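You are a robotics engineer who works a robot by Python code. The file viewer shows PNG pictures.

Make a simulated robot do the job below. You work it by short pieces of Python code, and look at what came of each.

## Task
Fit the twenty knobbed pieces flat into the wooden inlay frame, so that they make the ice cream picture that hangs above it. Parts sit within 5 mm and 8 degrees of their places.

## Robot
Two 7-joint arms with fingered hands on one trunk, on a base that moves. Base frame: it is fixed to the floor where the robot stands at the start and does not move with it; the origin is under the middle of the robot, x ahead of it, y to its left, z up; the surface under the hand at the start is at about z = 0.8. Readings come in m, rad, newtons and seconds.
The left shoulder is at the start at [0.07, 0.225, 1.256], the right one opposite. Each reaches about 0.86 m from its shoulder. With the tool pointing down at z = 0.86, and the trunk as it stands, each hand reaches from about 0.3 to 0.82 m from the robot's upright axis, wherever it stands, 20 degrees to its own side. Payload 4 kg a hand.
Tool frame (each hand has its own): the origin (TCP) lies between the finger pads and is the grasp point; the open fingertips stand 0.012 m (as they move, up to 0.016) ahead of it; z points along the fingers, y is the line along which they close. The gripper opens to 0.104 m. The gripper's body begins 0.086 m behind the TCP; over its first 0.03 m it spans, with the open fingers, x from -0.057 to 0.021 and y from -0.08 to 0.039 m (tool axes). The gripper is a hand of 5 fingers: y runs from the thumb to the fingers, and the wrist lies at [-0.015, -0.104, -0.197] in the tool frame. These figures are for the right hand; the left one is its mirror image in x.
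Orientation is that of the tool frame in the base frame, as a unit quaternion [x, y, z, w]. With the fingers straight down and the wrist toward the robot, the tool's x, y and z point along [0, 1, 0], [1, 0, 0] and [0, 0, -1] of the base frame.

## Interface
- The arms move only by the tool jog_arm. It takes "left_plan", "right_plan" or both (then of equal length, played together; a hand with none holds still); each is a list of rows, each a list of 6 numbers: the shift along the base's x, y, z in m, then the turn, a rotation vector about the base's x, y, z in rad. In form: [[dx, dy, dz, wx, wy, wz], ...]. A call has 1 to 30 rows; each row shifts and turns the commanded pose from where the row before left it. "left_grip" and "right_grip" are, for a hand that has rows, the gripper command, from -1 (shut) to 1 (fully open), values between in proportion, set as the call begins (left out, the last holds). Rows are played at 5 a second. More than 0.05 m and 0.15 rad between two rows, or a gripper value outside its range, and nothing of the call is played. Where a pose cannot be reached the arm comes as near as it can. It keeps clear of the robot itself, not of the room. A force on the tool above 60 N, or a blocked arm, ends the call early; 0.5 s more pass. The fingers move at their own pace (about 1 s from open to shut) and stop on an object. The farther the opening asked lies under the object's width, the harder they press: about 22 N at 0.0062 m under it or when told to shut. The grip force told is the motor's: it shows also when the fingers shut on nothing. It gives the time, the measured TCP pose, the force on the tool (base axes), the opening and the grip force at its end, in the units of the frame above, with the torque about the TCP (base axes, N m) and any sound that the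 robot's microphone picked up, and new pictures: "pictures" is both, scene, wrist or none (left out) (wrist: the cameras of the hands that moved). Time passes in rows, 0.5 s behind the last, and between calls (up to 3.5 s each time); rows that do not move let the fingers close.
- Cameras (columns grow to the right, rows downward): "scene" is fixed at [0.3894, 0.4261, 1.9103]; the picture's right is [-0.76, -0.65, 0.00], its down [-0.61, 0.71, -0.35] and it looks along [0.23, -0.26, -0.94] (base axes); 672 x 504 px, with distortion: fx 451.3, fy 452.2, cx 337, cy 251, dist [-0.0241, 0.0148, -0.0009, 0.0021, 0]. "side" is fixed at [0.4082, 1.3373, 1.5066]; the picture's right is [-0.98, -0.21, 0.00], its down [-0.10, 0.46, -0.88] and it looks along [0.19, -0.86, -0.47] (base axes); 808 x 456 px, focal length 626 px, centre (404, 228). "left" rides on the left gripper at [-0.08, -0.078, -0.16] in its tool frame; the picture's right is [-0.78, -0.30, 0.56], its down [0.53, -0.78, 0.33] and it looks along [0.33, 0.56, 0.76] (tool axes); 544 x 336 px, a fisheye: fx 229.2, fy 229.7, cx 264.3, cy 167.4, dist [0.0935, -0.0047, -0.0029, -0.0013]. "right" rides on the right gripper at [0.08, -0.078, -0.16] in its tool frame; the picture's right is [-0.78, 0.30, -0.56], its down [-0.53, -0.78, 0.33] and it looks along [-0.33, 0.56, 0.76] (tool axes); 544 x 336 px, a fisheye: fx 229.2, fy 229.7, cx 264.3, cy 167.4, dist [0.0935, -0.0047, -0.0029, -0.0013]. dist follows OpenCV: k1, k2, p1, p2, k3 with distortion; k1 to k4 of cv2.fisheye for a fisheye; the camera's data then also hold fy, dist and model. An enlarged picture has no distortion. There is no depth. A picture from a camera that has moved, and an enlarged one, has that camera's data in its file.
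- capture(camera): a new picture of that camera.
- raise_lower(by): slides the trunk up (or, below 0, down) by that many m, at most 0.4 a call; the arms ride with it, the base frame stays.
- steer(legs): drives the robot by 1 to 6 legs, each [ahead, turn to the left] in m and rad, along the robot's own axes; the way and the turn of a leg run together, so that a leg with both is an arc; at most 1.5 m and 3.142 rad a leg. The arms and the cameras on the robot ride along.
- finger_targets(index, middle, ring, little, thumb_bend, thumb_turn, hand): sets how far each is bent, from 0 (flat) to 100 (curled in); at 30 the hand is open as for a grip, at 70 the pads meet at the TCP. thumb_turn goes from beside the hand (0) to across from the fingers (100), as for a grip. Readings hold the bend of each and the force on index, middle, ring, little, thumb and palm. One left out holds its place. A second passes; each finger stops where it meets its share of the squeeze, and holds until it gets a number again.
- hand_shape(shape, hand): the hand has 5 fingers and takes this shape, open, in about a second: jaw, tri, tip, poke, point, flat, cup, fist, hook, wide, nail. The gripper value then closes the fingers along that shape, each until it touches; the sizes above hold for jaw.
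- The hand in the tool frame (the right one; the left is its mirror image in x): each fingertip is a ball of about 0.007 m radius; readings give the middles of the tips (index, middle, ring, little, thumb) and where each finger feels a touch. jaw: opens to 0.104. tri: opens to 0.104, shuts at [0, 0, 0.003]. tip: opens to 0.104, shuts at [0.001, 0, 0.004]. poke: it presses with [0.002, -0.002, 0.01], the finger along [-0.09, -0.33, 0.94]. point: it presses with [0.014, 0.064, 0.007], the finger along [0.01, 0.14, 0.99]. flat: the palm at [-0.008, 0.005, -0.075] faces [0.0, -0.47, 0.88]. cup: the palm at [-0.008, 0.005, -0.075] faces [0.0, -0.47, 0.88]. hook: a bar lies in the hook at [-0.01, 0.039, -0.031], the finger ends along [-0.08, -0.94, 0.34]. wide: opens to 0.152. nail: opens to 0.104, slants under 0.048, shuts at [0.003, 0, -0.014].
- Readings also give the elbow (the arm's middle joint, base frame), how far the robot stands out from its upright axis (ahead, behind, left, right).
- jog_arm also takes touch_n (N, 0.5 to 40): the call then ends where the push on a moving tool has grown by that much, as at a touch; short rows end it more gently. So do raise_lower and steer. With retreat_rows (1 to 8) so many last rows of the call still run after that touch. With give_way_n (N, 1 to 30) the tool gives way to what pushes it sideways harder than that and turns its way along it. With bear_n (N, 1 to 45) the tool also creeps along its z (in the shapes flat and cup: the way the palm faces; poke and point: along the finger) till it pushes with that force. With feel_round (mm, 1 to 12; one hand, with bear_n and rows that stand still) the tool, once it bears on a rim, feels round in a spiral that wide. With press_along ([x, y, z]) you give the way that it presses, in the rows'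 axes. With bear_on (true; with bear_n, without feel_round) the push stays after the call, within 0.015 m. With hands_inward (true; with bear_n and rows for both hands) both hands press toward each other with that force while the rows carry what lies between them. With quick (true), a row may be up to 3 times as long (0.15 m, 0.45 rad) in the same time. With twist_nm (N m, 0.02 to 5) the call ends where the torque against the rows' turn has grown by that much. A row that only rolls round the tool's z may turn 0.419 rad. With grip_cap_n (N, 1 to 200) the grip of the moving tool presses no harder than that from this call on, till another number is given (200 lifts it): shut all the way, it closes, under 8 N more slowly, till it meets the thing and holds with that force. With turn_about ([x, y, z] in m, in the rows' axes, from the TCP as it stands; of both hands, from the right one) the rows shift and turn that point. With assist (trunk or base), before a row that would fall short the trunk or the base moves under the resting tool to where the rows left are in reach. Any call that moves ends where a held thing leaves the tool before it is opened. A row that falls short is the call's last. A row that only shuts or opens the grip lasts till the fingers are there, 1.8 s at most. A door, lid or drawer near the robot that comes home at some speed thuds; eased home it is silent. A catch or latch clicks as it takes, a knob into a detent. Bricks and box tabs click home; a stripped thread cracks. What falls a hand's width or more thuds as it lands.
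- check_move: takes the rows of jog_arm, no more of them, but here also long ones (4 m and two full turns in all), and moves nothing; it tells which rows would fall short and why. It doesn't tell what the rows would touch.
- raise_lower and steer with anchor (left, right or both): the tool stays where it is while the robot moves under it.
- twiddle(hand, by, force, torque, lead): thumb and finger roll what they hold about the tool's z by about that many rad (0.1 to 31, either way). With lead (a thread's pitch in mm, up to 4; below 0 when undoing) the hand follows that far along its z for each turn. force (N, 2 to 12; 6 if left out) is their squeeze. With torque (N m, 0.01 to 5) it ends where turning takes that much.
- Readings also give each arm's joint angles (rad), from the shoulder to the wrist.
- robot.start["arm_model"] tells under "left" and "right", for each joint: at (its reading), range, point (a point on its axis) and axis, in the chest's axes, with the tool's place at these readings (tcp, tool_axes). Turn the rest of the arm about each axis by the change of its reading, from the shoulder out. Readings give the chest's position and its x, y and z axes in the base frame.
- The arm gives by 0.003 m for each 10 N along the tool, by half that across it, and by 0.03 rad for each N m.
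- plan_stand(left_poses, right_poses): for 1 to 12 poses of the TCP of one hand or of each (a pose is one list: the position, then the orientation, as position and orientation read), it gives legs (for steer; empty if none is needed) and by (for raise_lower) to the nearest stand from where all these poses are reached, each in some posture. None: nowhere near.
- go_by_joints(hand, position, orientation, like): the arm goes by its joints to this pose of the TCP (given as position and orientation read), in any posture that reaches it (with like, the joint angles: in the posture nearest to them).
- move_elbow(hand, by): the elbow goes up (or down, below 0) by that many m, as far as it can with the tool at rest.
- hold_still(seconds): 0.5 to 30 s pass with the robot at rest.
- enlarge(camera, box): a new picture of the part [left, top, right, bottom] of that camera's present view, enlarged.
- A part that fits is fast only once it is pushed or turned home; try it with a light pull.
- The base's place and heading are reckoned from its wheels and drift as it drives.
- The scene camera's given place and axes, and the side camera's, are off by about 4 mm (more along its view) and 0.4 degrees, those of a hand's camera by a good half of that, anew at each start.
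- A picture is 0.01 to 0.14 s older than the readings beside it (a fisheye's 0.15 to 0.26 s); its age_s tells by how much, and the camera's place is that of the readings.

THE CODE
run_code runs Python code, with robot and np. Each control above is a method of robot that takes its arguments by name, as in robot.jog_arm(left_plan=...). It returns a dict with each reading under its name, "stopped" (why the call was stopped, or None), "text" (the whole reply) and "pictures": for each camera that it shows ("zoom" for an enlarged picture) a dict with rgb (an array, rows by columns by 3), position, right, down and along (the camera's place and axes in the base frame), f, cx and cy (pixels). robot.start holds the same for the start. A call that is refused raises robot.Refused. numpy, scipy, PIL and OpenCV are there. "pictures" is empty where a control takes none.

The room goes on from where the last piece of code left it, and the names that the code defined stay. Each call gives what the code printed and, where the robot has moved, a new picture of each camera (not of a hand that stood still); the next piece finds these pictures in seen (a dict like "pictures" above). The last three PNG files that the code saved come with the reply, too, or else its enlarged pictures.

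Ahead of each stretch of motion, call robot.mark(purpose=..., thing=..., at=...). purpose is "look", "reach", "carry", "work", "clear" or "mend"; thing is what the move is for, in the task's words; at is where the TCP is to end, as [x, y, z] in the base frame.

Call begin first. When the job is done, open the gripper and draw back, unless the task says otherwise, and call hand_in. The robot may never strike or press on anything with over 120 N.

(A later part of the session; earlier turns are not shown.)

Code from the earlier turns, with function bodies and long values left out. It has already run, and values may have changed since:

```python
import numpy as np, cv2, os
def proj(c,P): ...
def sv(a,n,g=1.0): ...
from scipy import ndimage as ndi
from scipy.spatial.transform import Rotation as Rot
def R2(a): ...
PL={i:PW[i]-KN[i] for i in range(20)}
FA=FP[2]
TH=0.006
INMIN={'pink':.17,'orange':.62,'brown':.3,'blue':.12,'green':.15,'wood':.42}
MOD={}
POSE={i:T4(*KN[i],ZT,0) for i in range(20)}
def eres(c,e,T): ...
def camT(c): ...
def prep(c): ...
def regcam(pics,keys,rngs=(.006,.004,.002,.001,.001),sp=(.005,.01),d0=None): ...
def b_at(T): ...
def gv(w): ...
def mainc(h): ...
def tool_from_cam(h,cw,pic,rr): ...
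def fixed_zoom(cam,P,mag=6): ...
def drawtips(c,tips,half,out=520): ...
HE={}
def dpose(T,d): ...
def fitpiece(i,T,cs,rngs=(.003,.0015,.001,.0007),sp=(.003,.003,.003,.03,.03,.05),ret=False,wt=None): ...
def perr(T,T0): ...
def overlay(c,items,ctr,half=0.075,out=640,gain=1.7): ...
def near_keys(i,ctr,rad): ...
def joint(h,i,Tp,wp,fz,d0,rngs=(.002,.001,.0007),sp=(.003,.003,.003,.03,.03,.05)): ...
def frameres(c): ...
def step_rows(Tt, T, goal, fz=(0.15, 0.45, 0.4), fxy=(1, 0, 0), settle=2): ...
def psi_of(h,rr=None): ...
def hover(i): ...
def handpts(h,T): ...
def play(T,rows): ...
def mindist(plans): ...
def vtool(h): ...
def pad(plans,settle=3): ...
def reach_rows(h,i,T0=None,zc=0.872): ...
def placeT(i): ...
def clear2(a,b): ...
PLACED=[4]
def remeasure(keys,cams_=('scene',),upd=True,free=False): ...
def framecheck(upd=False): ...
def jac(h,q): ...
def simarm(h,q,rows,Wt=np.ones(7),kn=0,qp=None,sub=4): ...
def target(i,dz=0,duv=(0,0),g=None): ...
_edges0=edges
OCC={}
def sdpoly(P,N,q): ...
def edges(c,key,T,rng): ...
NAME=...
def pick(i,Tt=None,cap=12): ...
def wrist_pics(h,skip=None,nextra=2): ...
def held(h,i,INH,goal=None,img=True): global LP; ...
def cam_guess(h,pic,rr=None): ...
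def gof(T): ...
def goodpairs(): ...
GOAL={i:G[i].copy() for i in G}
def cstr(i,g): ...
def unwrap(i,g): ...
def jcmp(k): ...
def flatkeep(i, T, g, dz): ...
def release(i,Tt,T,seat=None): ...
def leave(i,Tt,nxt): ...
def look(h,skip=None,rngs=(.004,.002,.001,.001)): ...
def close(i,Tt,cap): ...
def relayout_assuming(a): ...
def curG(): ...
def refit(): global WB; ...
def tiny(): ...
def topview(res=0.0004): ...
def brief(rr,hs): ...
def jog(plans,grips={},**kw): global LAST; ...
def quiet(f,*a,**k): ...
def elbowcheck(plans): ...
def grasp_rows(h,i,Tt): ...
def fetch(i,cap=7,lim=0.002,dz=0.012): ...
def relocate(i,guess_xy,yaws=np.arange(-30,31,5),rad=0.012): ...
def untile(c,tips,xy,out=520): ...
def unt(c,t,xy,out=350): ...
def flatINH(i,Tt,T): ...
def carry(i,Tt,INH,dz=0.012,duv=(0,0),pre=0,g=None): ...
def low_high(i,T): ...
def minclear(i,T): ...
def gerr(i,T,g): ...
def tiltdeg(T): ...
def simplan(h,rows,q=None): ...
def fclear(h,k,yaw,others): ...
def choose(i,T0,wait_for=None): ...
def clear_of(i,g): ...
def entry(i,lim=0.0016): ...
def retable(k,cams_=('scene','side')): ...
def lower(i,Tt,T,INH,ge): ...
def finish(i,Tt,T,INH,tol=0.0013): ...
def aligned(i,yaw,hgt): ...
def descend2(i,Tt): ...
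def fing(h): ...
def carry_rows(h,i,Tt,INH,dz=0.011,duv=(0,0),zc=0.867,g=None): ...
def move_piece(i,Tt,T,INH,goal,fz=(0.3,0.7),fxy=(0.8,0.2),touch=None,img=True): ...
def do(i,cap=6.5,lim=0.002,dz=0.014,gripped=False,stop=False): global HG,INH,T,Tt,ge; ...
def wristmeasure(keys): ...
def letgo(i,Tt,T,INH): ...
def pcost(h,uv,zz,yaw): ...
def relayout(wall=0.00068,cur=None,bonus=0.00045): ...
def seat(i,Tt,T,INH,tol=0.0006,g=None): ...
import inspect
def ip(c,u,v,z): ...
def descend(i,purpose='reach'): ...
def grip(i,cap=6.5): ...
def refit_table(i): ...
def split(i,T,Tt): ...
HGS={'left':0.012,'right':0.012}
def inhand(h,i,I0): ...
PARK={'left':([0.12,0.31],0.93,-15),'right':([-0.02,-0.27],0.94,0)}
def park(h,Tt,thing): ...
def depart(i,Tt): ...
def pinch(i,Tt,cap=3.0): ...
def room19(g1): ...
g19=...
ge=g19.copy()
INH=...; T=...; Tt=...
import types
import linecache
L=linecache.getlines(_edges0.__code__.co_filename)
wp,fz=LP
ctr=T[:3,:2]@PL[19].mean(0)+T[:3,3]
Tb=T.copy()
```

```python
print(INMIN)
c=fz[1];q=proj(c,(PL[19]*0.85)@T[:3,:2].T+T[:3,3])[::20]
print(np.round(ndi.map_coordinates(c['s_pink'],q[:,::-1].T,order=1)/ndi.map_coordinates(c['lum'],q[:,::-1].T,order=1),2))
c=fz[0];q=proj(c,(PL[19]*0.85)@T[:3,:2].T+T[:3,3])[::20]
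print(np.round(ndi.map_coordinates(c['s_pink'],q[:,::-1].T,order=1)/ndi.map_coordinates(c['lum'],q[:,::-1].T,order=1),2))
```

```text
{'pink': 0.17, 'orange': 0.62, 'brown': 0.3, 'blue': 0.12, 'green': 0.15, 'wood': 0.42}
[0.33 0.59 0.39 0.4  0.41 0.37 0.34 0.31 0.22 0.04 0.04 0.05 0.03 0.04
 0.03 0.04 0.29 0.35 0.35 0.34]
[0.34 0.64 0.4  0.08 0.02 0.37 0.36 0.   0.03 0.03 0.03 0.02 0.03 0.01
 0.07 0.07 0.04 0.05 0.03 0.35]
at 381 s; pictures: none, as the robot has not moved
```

```python
OCC.clear()
for c in fz:
    for rg in(.002,.001,.0007):
        e=_edges0(c,19,T,rg);e2=edges(c,19,T,rg)
        print(c['cam'],rg,None if e is None else (len(e['t']),e['idx'],np.round(e['t']*1e3,1)),None if e2 is None else len(e2['t']))
print(len(MOD[19][0]))
```

```text
scene 0.002 (37, array([  0,   1,   2,   3,   4,   5,   7,   8,   9,  10,  11,  13,  14,
        15,  18,  19,  38,  39,  40,  41,  43,  44,  46,  49,  51,  52,
        55,  56,  57,  59, 166, 167, 170, 171, 172, 175, 176]), array([-0.4, -0.4, -0.4, -0.5, -0.5, -0.4, -0.7, -0.7, -0.7, -0.7, -0.6,
       -0.6, -0.6, -0.7, -0.7, -0.6, -0.6, -0.6, -0.6, -0.6, -0.5, -0.5,
        0.5,  0.5,  0.5,  0.5,  0.5,  0.4,  0.4,  0.1, -1.1, -1.1, -0.9,
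       -0.9, -0.9, -0.8, -0.6])) 37
scene 0.001 (9, array([ 0,  1, 12, 36, 37, 42, 45, 52, 59]), array([-0.4, -0.4, -0.6, -0.5, -0.6, -0.6, -0.5,  0.5,  0.1])) 9
scene 0.0007 None None
side 0.002 (55, array([  0,   1,   3,   6,  10,  12,  17,  22,  23,  24,  25,  28,  29,
        37,  46,  47,  48,  49,  50,  51,  52,  53,  54,  55,  56,  57,
        58,  59,  60,  61,  62,  63,  64,  65,  66,  67,  68,  69,  70,
        71,  72,  73, 143, 144, 158, 159, 160, 161, 164, 165, 166, 168,
       169, 171, 172]), array([-0.9, -0.8, -0.7, -1. , -1.1, -1. , -1.2, -1.2, -1.2, -1.1, -1.1,
       -1.2, -1.2, -1.4,  0.1,  0.1,  0.1,  0.1,  0.1,  0.1,  0.1,  0.1,
        0.1,  0.1,  0. ,  0. , -0. , -0. ,  0. , -0.1, -0.1, -0. , -0. ,
        0. , -0. , -0. ,  0.1,  0.1,  0. , -0.1, -0.3, -0.7, -0.9,  0.1,
       -0.4, -0.5, -0.6, -0.7, -0.8, -1. , -1.1, -1.3, -1.3, -1.1, -0.9])) 55
side 0.001 (29, array([ 46,  47,  48,  49,  50,  51,  52,  53,  54,  55,  56,  58,  59,
        60,  61,  62,  63,  64,  65,  66,  67,  68,  69,  70,  71,  72,
       143, 144, 159]), array([ 0.1,  0.1,  0.1,  0.1,  0.1,  0.1,  0.1,  0.1,  0.1,  0.1,  0. ,
       -0. , -0. ,  0. , -0.1, -0.1, -0. , -0. ,  0. , -0. , -0. ,  0.1,
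        0.1,  0. , -0.1, -0.3, -0.9,  0.1, -0.5])) 29
side 0.0007 (20, array([ 52,  55,  56,  57,  58,  59,  60,  61,  62,  63,  64,  65,  66,
        67,  68,  69,  70,  71,  72, 158]), array([ 0.1,  0.1,  0. ,  0. , -0. , -0. ,  0. , -0.1, -0.1, -0. , -0. ,
        0. , -0. , -0. ,  0.1,  0.1,  0. , -0.1, -0.3, -0.4])) 20
180
at 381 s; pictures: none, as the robot has not moved
```

```python
def held2(h,i,T):
    pics=wrist_pics(h,i);OCC.clear();OCC[i]=T
    d,cw,n,md=regcam(pics,[k for k in POSE if k!=i],rngs=(.002,.001,.001),d0=cam_guess(h,pics[0]),sp=(.002,.004))
    ctr=T[:3,:2]@PL[i].mean(0)+T[:3,3];fz=[prep(fixed_zoom(c,ctr)) for c in('scene','side')]
    T,wp=joint(h,i,T,pics,fz,d,rngs=(.003,.002,.002,.0015))
    Tt=camT(wp[0])@HE[h];I=np.linalg.inv(Tt)@T;print('in hand',np.round(I[:3,3]*1e3,2),perr(T,target(i,g=GOAL[i])),cstr(i,unwrap(i,gof(T))))
    for c in wp[:2]+fz:
        e=edges(c,i,T,.002)
        if e is None: continue
        s=' '.join('%d-%d:%.2f(%d)'%(a,b,np.median(e['t'][m])*1e3,m.sum()) for a,b in((0,20),(20,44),(44,75),(75,140),(140,160),(160,180)) for m in[(e['idx']>=a)&(e['idx']<b)] if m.sum()>2)
        e0=edges(c,0,POSE[0],.0015)
        print(' ',c['cam'],c.get('age_s'),s,'| piece0 res',None if e0 is None else np.round(np.median(np.abs(e0['t']))*1e3,2))
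    global LP;LP=(wp,fz);OCC.clear()
    Tb=T.copy();Tb[:3,3]-=T[:3,2]*TH
    sv(np.hstack([overlay(c,[(i,T,(255,0,0))]+[(k,POSE[k],(255,255,255)) for k in(0,18,11,9,13,1)],ctr,0.036,640) for c in [wp[0]]+fz]),'a.png')
    return Tt,T,I
Tt2,T2,I2=held2('right',19,T)
```

```text
fit right:84/84(0.09) right:49/49(0.07) scene:1/35(0.59) side:31/58(0.21) static 2236(0.10) sd [0.11 0.14 0.27] [0.67 0.44 0.26]
in hand [-0.44  0.79 12.63] d(uv,z) [-1.33  1.8  11.29] mm tilt(u,v) [-1.07 -1.79] yaw 0.09 deg {11: 3.6, 9: 1.48, 18: -1.02, 0: -1.36, 13: 0.76, 1: 2.46}
  right 0.243 0-20:0.12(18) 20-44:0.08(24) 44-75:-0.07(30) 75-140:0.04(6) 160-180:0.00(8) | piece0 res 0.11
  scene 0.051 0-20:-0.61(14) 20-44:-0.63(7) 44-75:0.44(9) 160-180:-1.05(8) | piece0 res 0.03
  side 0.029 0-20:-0.15(11) 20-44:-0.72(10) 44-75:0.01(28) 140-160:-0.71(3) 160-180:-0.94(11) | piece0 res 0.08
at 381 s; pictures: a.png
```

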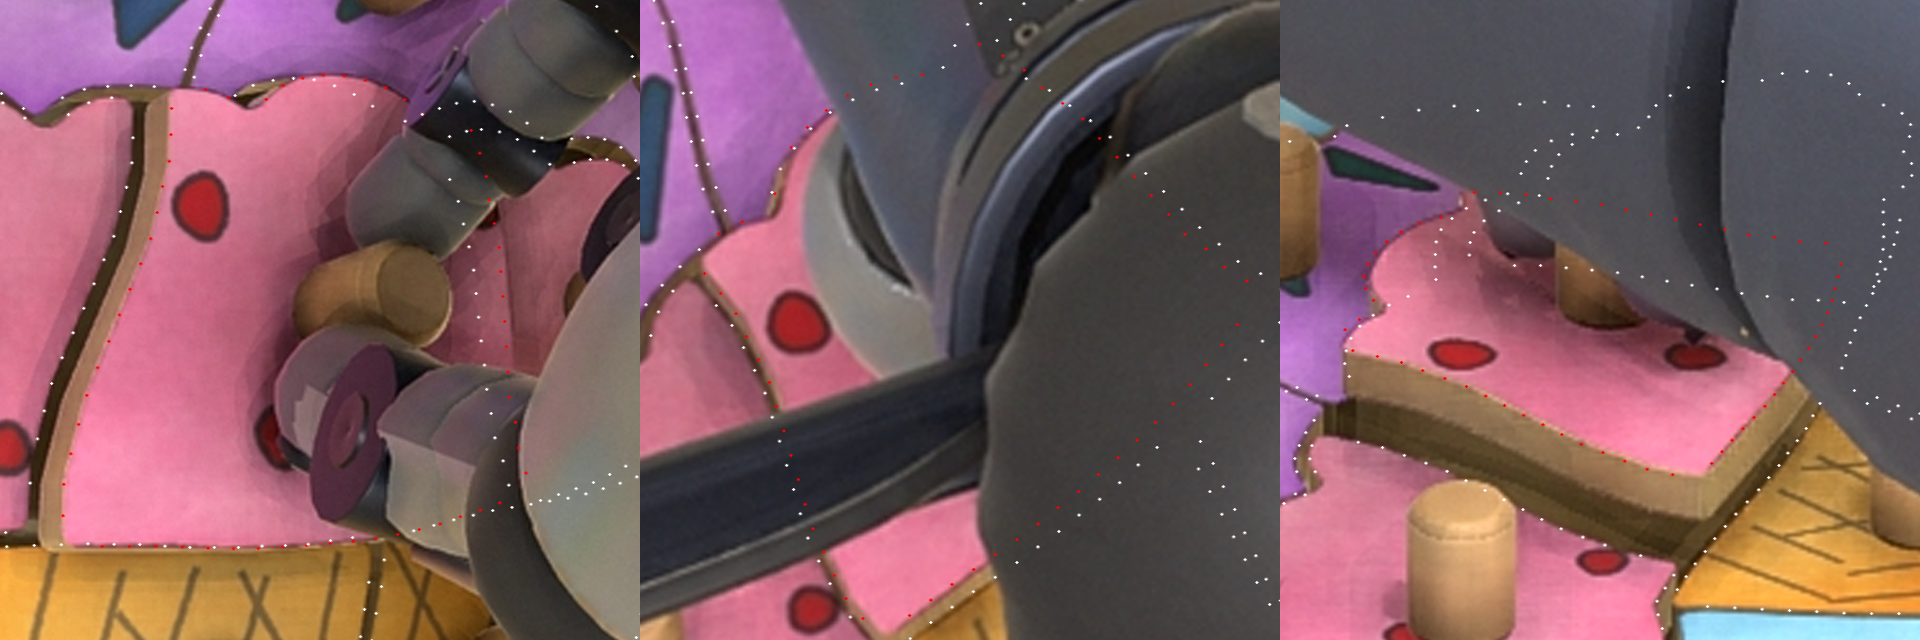

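```python
def mv19(goal,fz,fxy,touch=None,settle=5):
    global Tt,T,INH
    rows,Tg=step_rows(Tt,T,goal,fz,fxy,settle=settle)
    r=jog({'right':rows},**({'touch_n':touch} if touch else {}))
    Tt,T,INH=quiet(held,'right',19,INH,goal,False)
    Tt,T,INH=held2('right',19,T);print('h %.1f..%.1f'%tuple(np.array(low_high(19,T))*1e3))
T=T.copy();T[:2,3]+=R2(FA)@[-0.0003,-0.0004]
mv19(target(19,0.0075,g=g19),(0.3,0.7),(0.8,0.2))
```

```text
step [ 1.52 -1.17 -3.59] [-1.26  0.63 -0.1 ]
R t 382.9 stop None [ 0.022 -0.001] z 0.8370 yaw -27.5 F [-0.18, 0.14, 0.23] w 0.0098 gf 3.5 [3.3, 0.1, 3.3] elb [-0.27 -0.2 ] 0.98
  fit right:85/85(0.03) scene:36/36(0.05) side:72/76(0.04) static 2140(0.09) sd [0.11 0.11 0.35] [0.75 0.42 0.25]
in hand [-0.36  0.66 11.75] d(uv,z) [ 0.59 -0.57  8.81] mm tilt(u,v) [0.76 0.78] yaw 0.01 deg {11: 1.75, 9: 0.5, 18: 1.08, 0: 0.88, 13: 2.2, 1: -0.46}
  right 0.214 0-20:0.00(20) 20-44:0.00(23) 44-75:-0.04(30) 75-140:-0.02(5) 160-180:-0.01(7) | piece0 res 0.09
  scene 0.022 0-20:0.02(20) 20-44:0.03(9) 44-75:0.14(10) | piece0 res 0.06
  side 0.033 0-20:0.02(19) 20-44:-0.02(24) 44-75:0.01(31) 160-180:-0.30(7) | piece0 res 0.09
h 8.2..9.4
at 383 s; pictures: scene, right, side, a.png
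```

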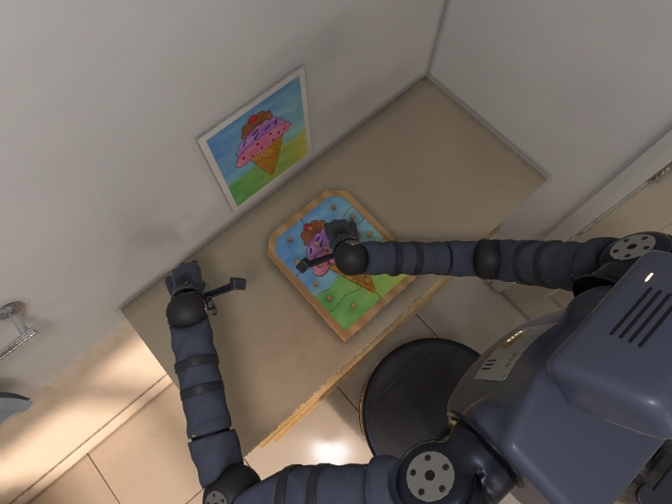

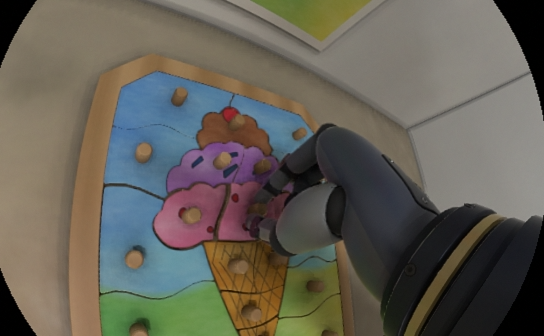

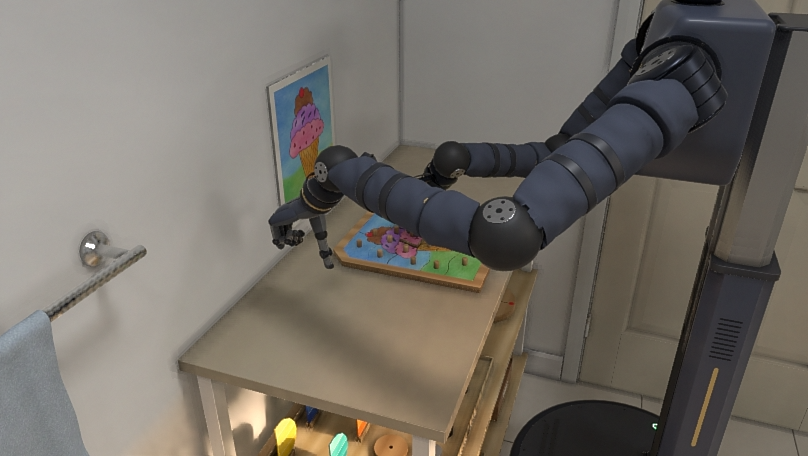

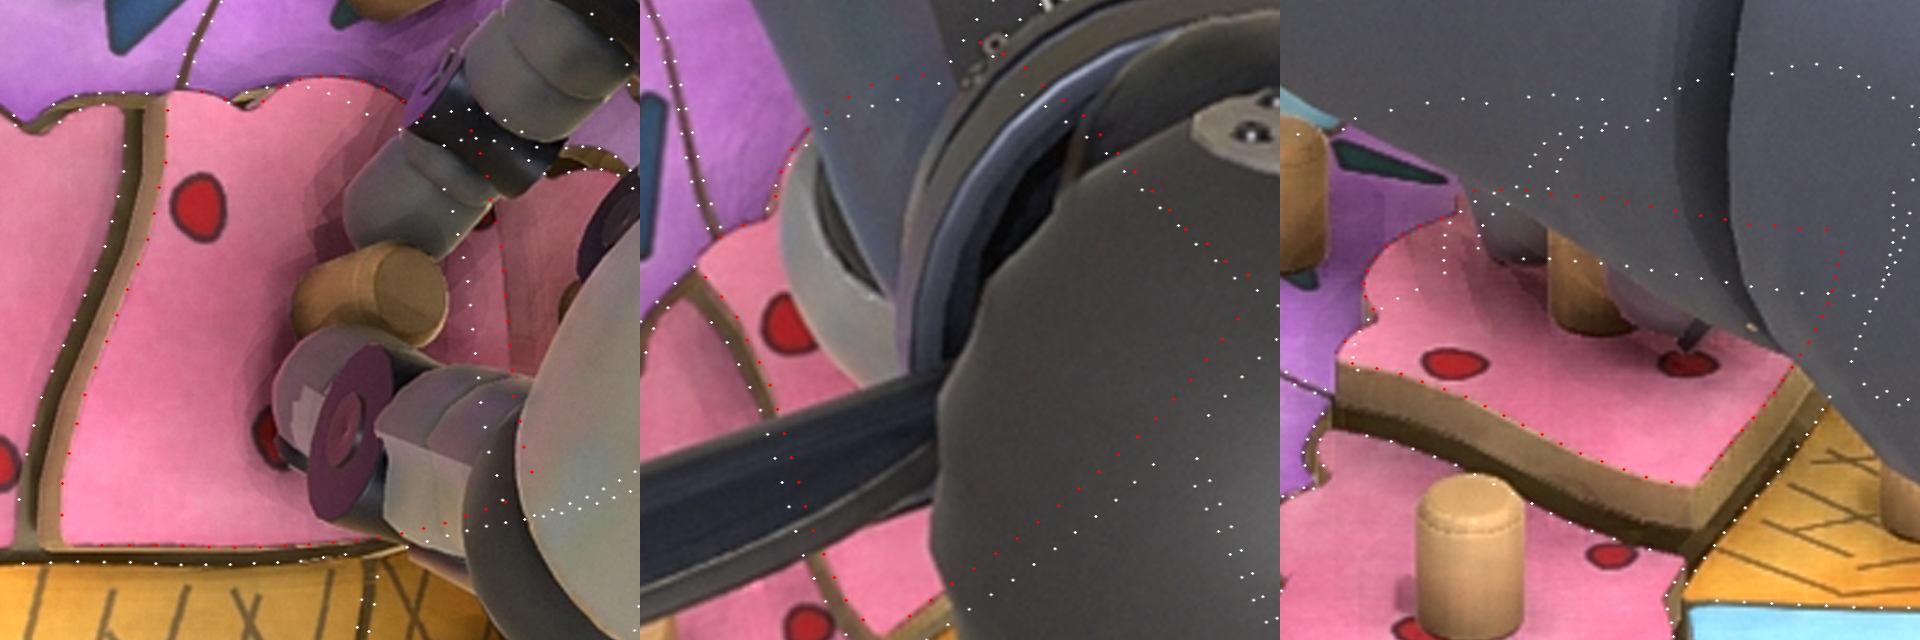

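```python
g0=unwrap(19,gof(T));gg=g0+(g19-g0)*0.8
mv19(flatkeep(19,T,gg,0.0042),(0.1,0.45,0.45),(1,0,0),touch=2,settle=4)
```

```text
step [-0.4   0.52 -4.61] [-0.    0.   -0.01]
R t 384.5 stop None [ 0.021 -0.001] z 0.8321 yaw -27.5 F [-0.19, -0.03, 0.13] w 0.0098 gf 3.2 [3.3, 0.1, 3.3] elb [-0.26 -0.2 ] 0.99
  fit right:87/87(0.06) right:34/34(0.05) scene:34/35(0.11) side:82/83(0.03) static 2208(0.09) sd [0.09 0.1  0.29] [0.64 0.37 0.22]
in hand [-0.5   0.66 11.94] d(uv,z) [0.49 0.46 4.22] mm tilt(u,v) [0.98 0.85] yaw -0.02 deg {11: 1.81, 9: 0.82, 18: 0.92, 0: -0.16, 13: 2.25, 1: 0.54}
  right 0.218 0-20:0.05(20) 20-44:0.05(24) 44-75:-0.04(31) 75-140:-0.05(5) 160-180:0.01(11) | piece0 res 0.13
  right 0.218 0-20:0.02(20) 20-44:0.06(10) 160-180:-0.09(4) | piece0 res 0.09
  scene 0.026 0-20:-0.10(20) 20-44:-0.08(8) 44-75:0.14(9) 160-180:-0.35(5) | piece0 res 0.1
  side 0.037 0-20:-0.05(18) 20-44:-0.02(22) 44-75:0.01(31) 75-140:-0.07(5) 160-180:-0.07(7) | piece0 res 0.19
h 3.5..4.9
at 385 s; pictures: scene, right, side, a.png
```

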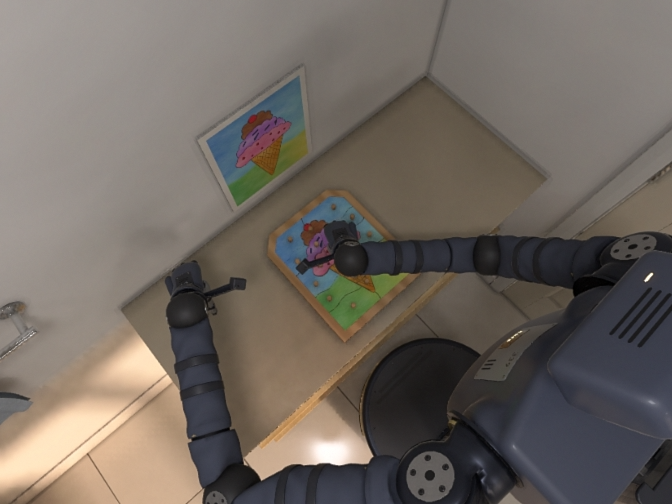

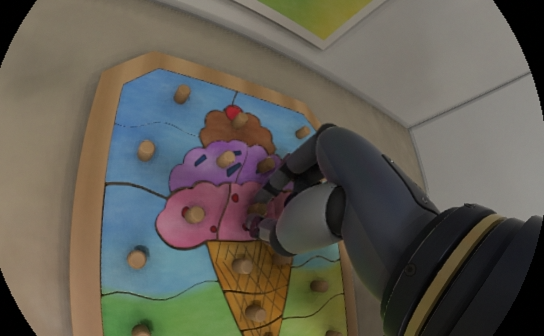

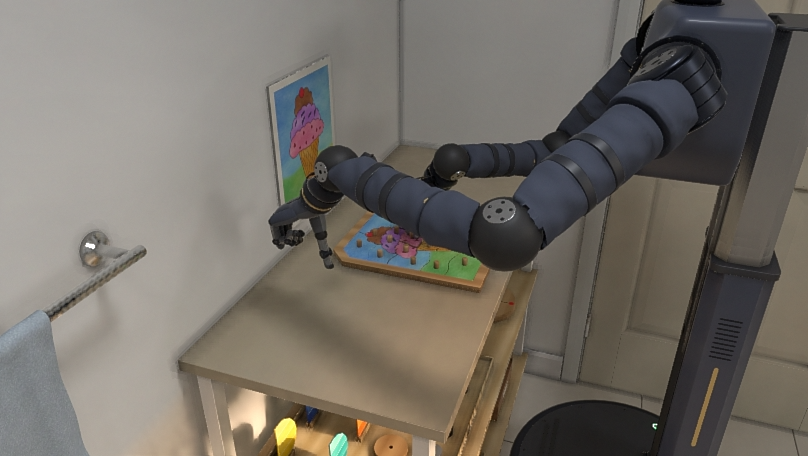

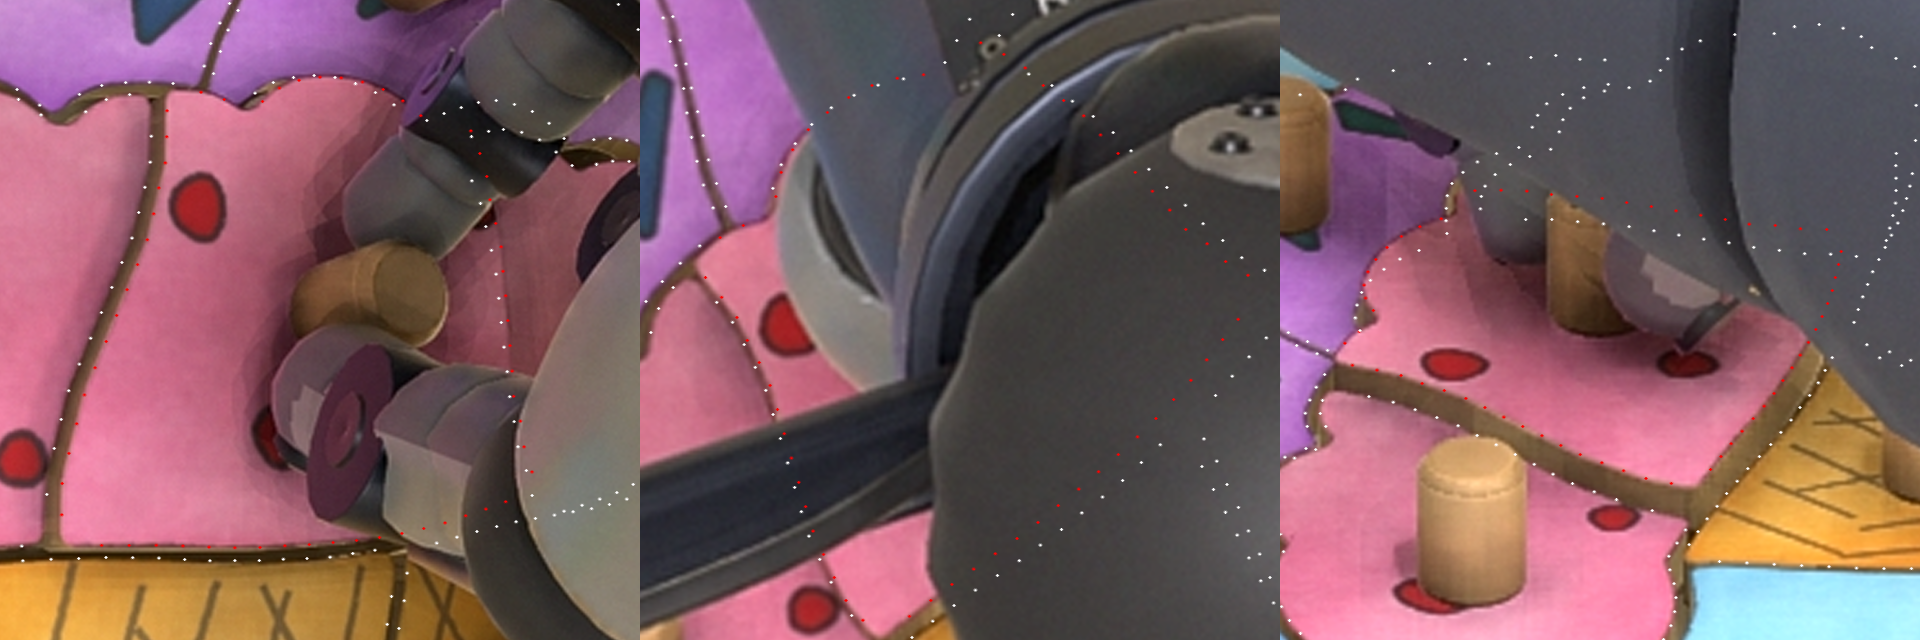

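```python
g0=unwrap(19,gof(T));gg=g0+(g19-g0)*0.5
mv19(flatkeep(19,T,gg,0.0003),(0.55,0.45),(0.7,0.3),touch=3,settle=3)
```

```text
step [-0.27 -0.2  -3.92] [-0.    0.    0.01]
R t 385.9 stop None [0.021 0.001] z 0.8297 yaw -27.5 F [0.11, 0.15, 0.08] w 0.0099 gf 2.5 [3.1, 0.0, 3.1] elb [-0.26 -0.21] 0.98
  fit right:99/100(0.03) right:20/20(0.02) scene:6/17(0.39) side:57/63(0.06) static 2108(0.09) sd [0.09 0.16 0.21] [0.29 0.31 0.24]
in hand [-0.25  0.54 11.3 ] d(uv,z) [0.27 0.82 1.  ] mm tilt(u,v) [ 1.56 -0.08] yaw -0.24 deg {11: 1.95, 9: 0.79, 18: 0.77, 0: -0.58, 13: 2.06, 1: 0.92}
  right 0.222 0-20:-0.03(4) 20-44:0.01(18) 44-75:0.08(28) 75-140:0.02(23) 140-160:0.03(10) 160-180:-0.00(20) | piece0 res 0.15
  right 0.222 0-20:-0.02(4) 20-44:-0.00(11) 160-180:-0.15(4) | piece0 res 0.16
  scene 0.03 0-20:-0.20(5) 20-44:0.62(3) 44-75:-0.44(6) 160-180:0.40(7) | piece0 res 0.22
  side 0.041 44-75:0.02(28) 75-140:-0.12(9) 140-160:-0.09(14) 160-180:0.07(14) | piece0 res 0.27
h 0.2..1.7
at 386 s; pictures: scene, right, side, a.png
```

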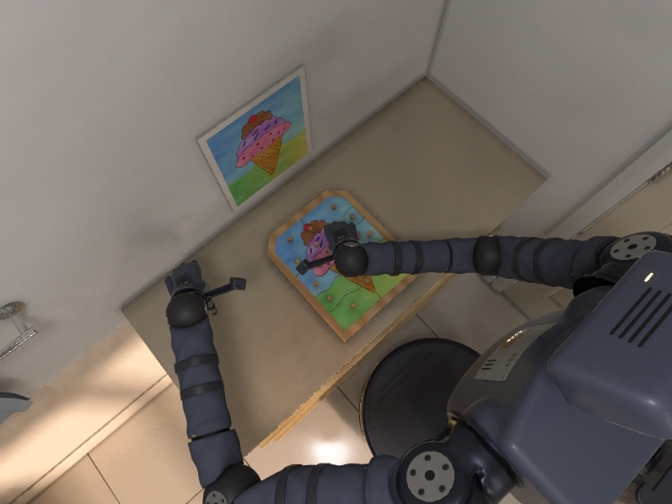

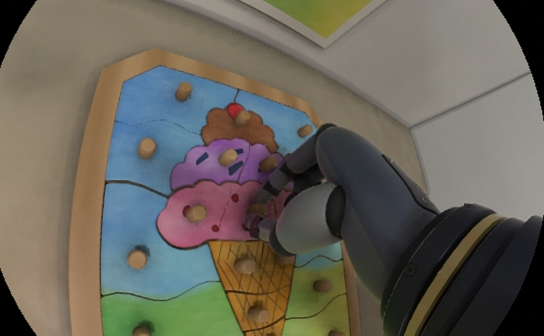

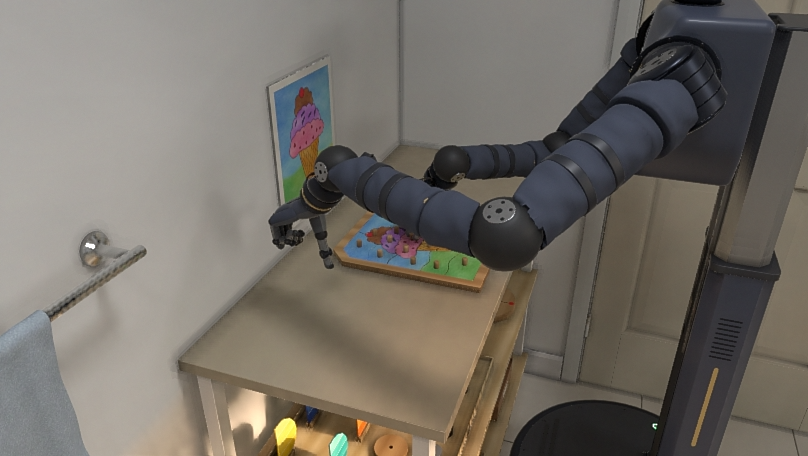

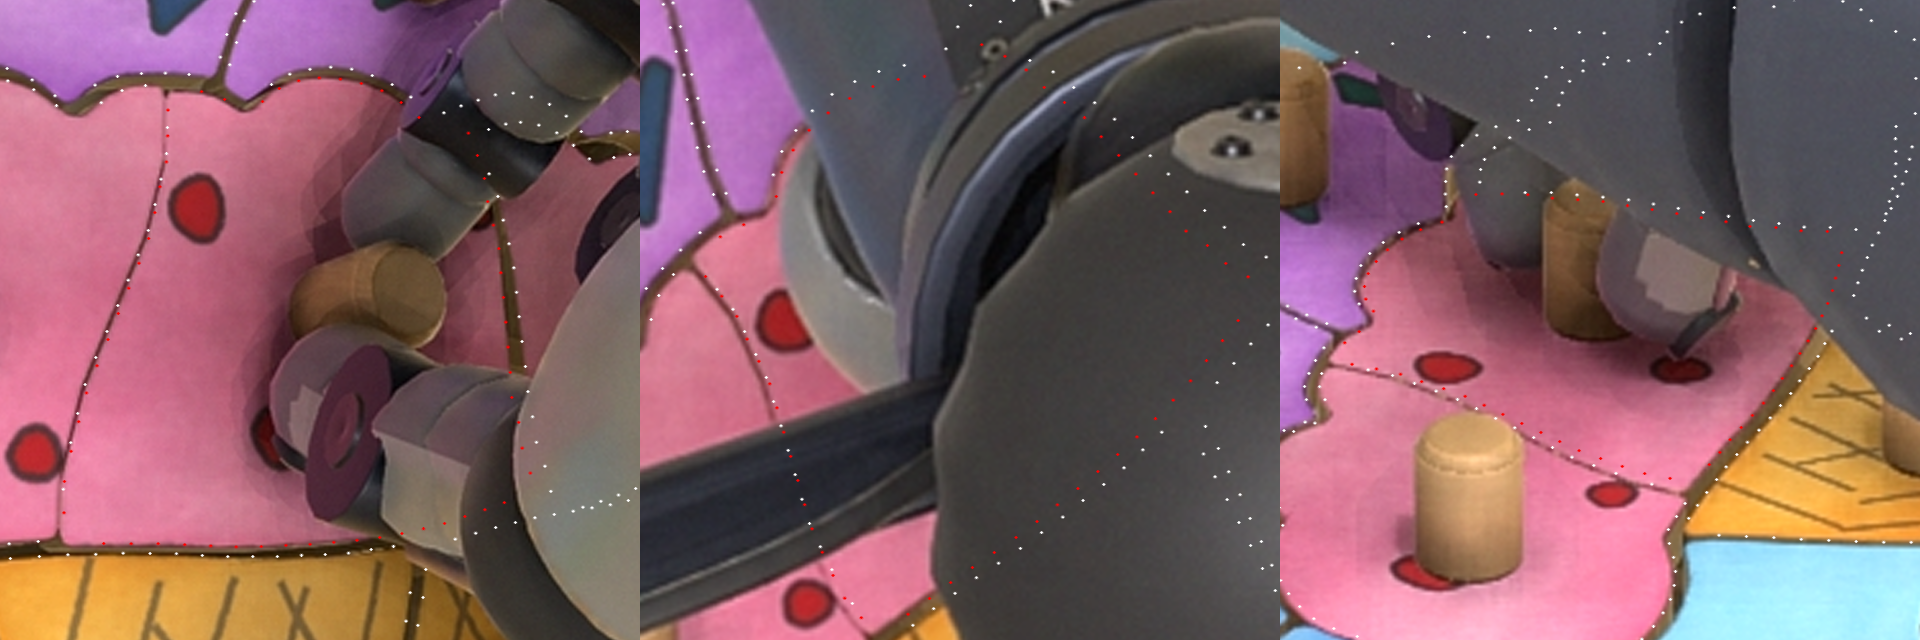

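```python
Tt,T2=letgo(19,Tt,T,INH)
Tt,T,_=held2('right',19,POSE[19]);print('h %.1f..%.1f'%tuple(np.array(low_high(19,T))*1e3))
```

```text
R t 387.8 stop None [0.021 0.001] z 0.8297 yaw -27.5 F [-0.02, 0.14, -0.04] w 0.0225 gf 0.0 [0.0, 0.0, 0.0] elb [-0.26 -0.21] 0.98
  after release d(uv,z) [ 0.76  0.63 -0.21] mm tilt(u,v) [ 0.34 -0.09] yaw -0.95 deg {11: 1.28, 9: 0.67, 18: 1.5, 0: -0.67, 13: 2.41, 1: 0.46}
  fit right:123/124(0.04) right:34/34(0.05) scene:39/41(0.12) side:71/80(0.06) static 2002(0.09) sd [0.08 0.12 0.16] [0.21 0.25 0.19]
in hand [-0.07  0.98 12.49] d(uv,z) [ 0.72  0.69 -0.13] mm tilt(u,v) [ 0.34 -0.14] yaw -0.98 deg {11: 1.3, 9: 0.66, 18: 1.46, 0: -0.74, 13: 2.38, 1: 0.51}
  right 0.227 0-20:0.05(20) 20-44:0.03(23) 44-75:-0.04(25) 75-140:-0.04(32) 140-160:0.03(9) 160-180:0.01(19) | piece0 res 0.5
  right 0.227 0-20:0.06(20) 20-44:0.03(11) 160-180:0.06(5) | piece0 res 0.8
  scene 0.035 0-20:-0.13(20) 20-44:-0.05(5) 44-75:0.15(8) 160-180:-0.12(13) | piece0 res 0.36
  side 0.046 0-20:-0.09(4) 20-44:-0.08(7) 44-75:0.01(29) 75-140:-0.16(11) 140-160:0.01(10) 160-180:-0.15(17) | piece0 res 0.32
h -0.3..0.1
at 388 s; pictures: scene, right, side, a.png
```

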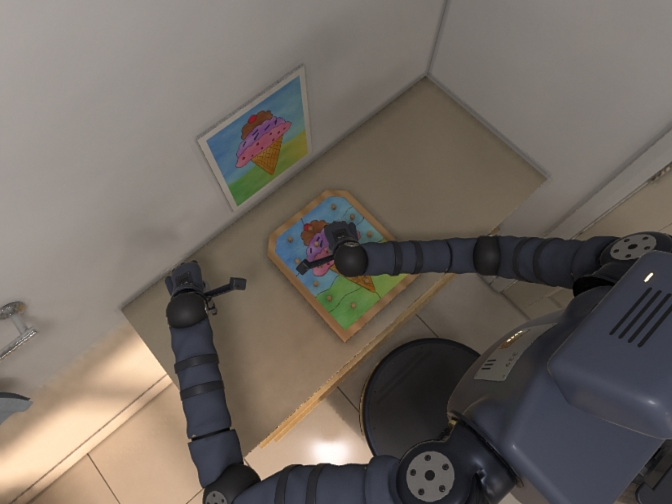

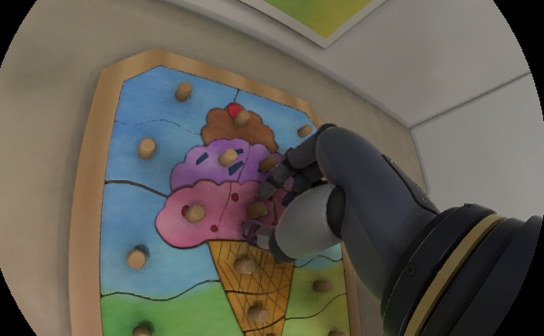

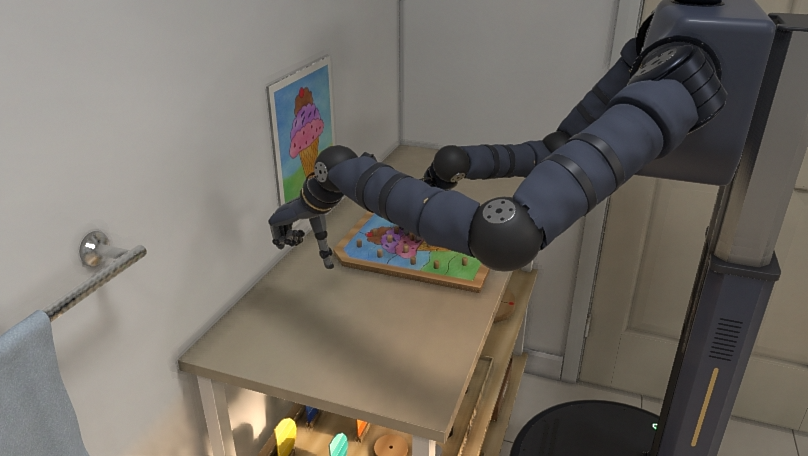

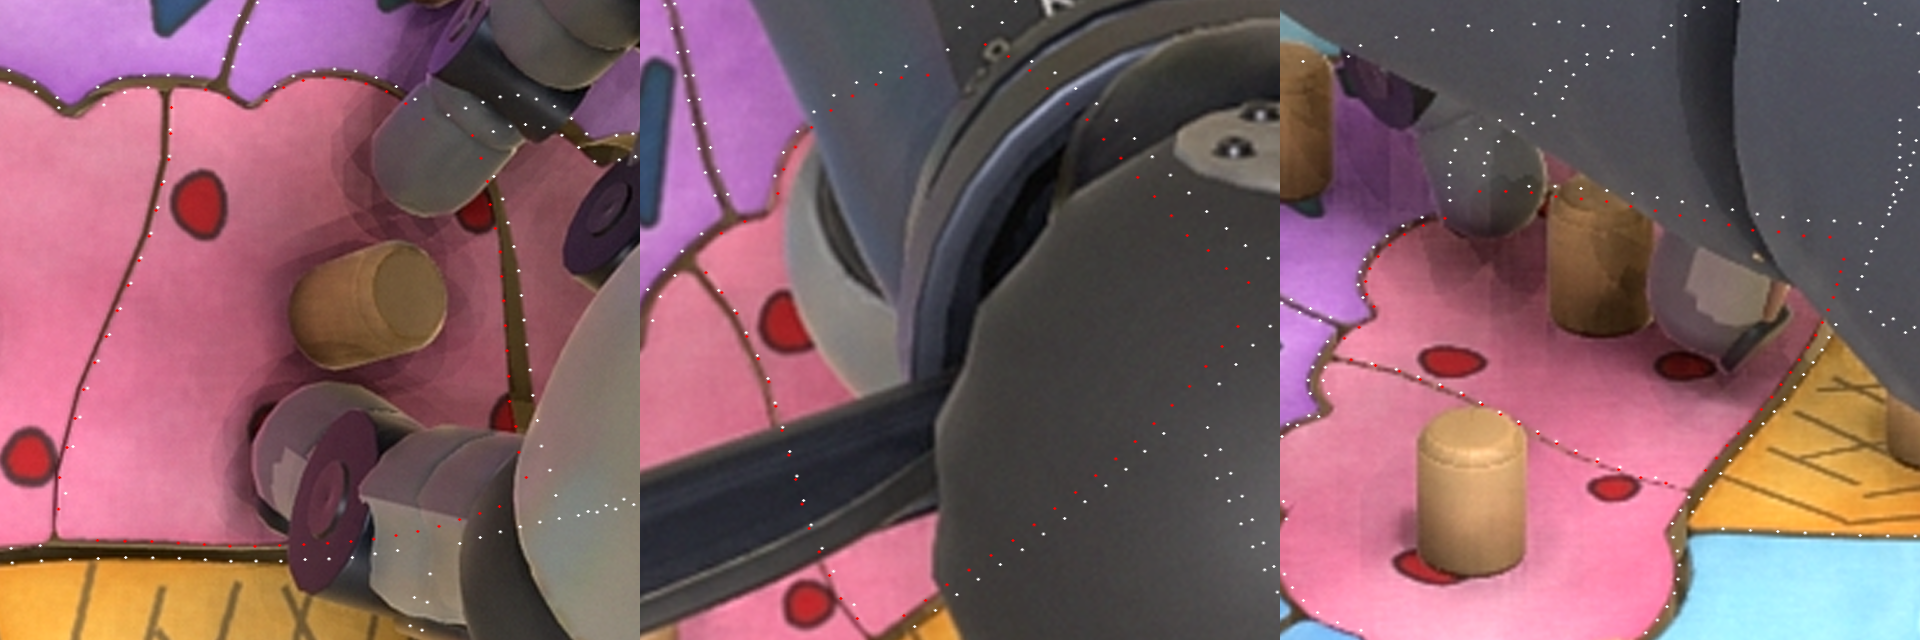

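```python
POSE[19]=target(19,0,g=gof(T));PARK['right']=([-0.03,-0.27],0.93,20)
if 19 not in PLACED: PLACED.append(19)
park('right',Tt,NAME[19])
remeasure(list(range(20)));remeasure([0,19])
sv(topview(),'a.png',1.5)
framecheck()
```

```text
sim elbow end [-0.37 -0.51] 1.09 min v -0.506 margin 0.44
11 rows, gap 0.1 every row is in reach

R t 388.7 stop None [0.02 0.  ] z 0.8707 yaw -27.5 F [0.8, 0.0, -0.1] w 0.0225 gf 0.0 [0.0, 0.0, 0.1] elb [-0.24 -0.21] 1.0
R t 391.0 stop None [-0.031 -0.272] z 0.9292 yaw 19.4 F [0.1, 0.3, 0.0] w 0.0976 gf 0.1 [0.0, 0.1, 0.0] elb [-0.37 -0.51] 1.1
laid 0 d(uv,z) [ 1.03  1.04 -0.  ] mm tilt(u,v) [ 0. -0.] yaw 0.34 deg scene:119/121(0.03) sd [0.05 0.08 0.01][0.01 0.01 0.22]
laid 1 d(uv,z) [-0.72 -0.49  0.  ] mm tilt(u,v) [-0.  0.] yaw 3.18 deg scene:117/117(0.03) sd [0.06 0.07 0.01][0.01 0.01 0.21]
laid 2 d(uv,z) [-0.09  0.56 -0.  ] mm tilt(u,v) [0. 0.] yaw -0.22 deg scene:75/75(0.03) sd [0.1  0.11 0.01][0.01 0.01 0.38]
laid 3 d(uv,z) [0.42 0.33 0.  ] mm tilt(u,v) [-0. -0.] yaw 0.14 deg scene:133/133(0.03) sd [0.05 0.1  0.01][0.01 0.01 0.1 ]
laid 4 d(uv,z) [-0.27 -0.36 -0.  ] mm tilt(u,v) [ 0. -0.] yaw -0.03 deg scene:187/187(0.03) sd [0.05 0.05 0.01][0.01 0.01 0.08]
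laid 5 d(uv,z) [ 0.05  0.18 -0.  ] mm tilt(u,v) [0. 0.] yaw 0.33 deg scene:161/161(0.12) sd [0.07 0.07 0.01][0.01 0.01 0.09]
laid 6 d(uv,z) [ 0.34  0.1  -0.  ] mm tilt(u,v) [0. 0.] yaw 0.48 deg scene:152/152(0.05) sd [0.06 0.09 0.01][0.01 0.01 0.11]
laid 7 d(uv,z) [-0.78 -0.84  0.  ] mm tilt(u,v) [-0.  0.] yaw -0.65 deg scene:68/68(0.03) sd [0.11 0.07 0.01][0.01 0.01 0.25]
laid 8 d(uv,z) [ 1.37  0.7  -0.  ] mm tilt(u,v) [-0.  0.] yaw -0.16 deg scene:41/41(0.05) sd [0.09 0.26 0.01][0.01 0.01 0.27]
laid 9 d(uv,z) [ 1.14  1.16 -0.  ] mm tilt(u,v) [-0. -0.] yaw 0.42 deg scene:125/125(0.07) sd [0.06 0.08 0.01][0.01 0.01 0.16]
laid 10 d(uv,z) [ 0.87 -0.   -0.  ] mm tilt(u,v) [0. 0.] yaw -0.47 deg scene:100/109(0.05) sd [0.07 0.07 0.01][0.01 0.01 0.16]
laid 11 d(uv,z) [ 1.53  1.12 -0.  ] mm tilt(u,v) [ 0. -0.] yaw -0.58 deg scene:116/116(0.04) sd [0.07 0.09 0.01][0.01 0.01 0.14]
laid 12 d(uv,z) [ 0.45 -0.38 -0.  ] mm tilt(u,v) [0. 0.] yaw -0.02 deg scene:121/121(0.07) sd [0.06 0.07 0.01][0.01 0.01 0.11]
laid 13 d(uv,z) [-0.45 -0.14 -0.  ] mm tilt(u,v) [ 0. -0.] yaw -2.80 deg scene:43/44(0.05) sd [0.11 0.13 0.01][0.01 0.01 0.3 ]
laid 14 d(uv,z) [ 0.15 -0.22 -0.  ] mm tilt(u,v) [ 0. -0.] yaw -0.16 deg scene:138/138(0.04) sd [0.06 0.06 0.01][0.01 0.01 0.13]
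laid 15 d(uv,z) [ 1.13  0.55 -0.  ] mm tilt(u,v) [ 0. -0.] yaw 0.14 deg scene:89/89(0.02) sd [0.07 0.08 0.01][0.01 0.01 0.14]
laid 16 d(uv,z) [ 0.62 -0.21  0.  ] mm tilt(u,v) [-0.  0.] yaw 0.04 deg scene:183/183(0.03) sd [0.05 0.06 0.01][0.01 0.01 0.07]
laid 17 d(uv,z) [0.05 0.07 0.  ] mm tilt(u,v) [-0.  0.] yaw 0.37 deg scene:181/181(0.03) sd [0.04 0.07 0.01][0.01 0.01 0.07]
laid 18 d(uv,z) [ 0.58  0.34 -0.  ] mm tilt(u,v) [ 0. -0.] yaw -0.19 deg scene:44/44(0.03) sd [0.09 0.21 0.01][0.01 0.01 0.29]
laid 19 d(uv,z) [ 0.82  1.3  -0.  ] mm tilt(u,v) [ 0. -0.] yaw -0.32 deg scene:86/86(0.09) sd [0.08 0.08 0.01][0.01 0.01 0.25]
laid 0 d(uv,z) [ 1.01  1.14 -0.  ] mm tilt(u,v) [ 0. -0.] yaw 0.62 deg scene:97/97(0.04) sd [0.06 0.1  0.01][0.01 0.01 0.22]
laid 19 d(uv,z) [ 0.85  1.31 -0.  ] mm tilt(u,v) [ 0. -0.] yaw -0.27 deg scene:89/89(0.10) sd [0.08 0.07 0.01][0.01 0.01 0.24]
frame d(uv,z) [0.03 0.02 0.  ] mm tilt(u,v) [-0.  0.] yaw 0.05 deg scene:263/265(0.05) scene:291/293(0.09) scene:420/421(0.06) scene:281/281(0.06) sd [0.02 0.02 0.01][0.   0.   0.01]
at 403 s; pictures: scene, right, side, a.png
```

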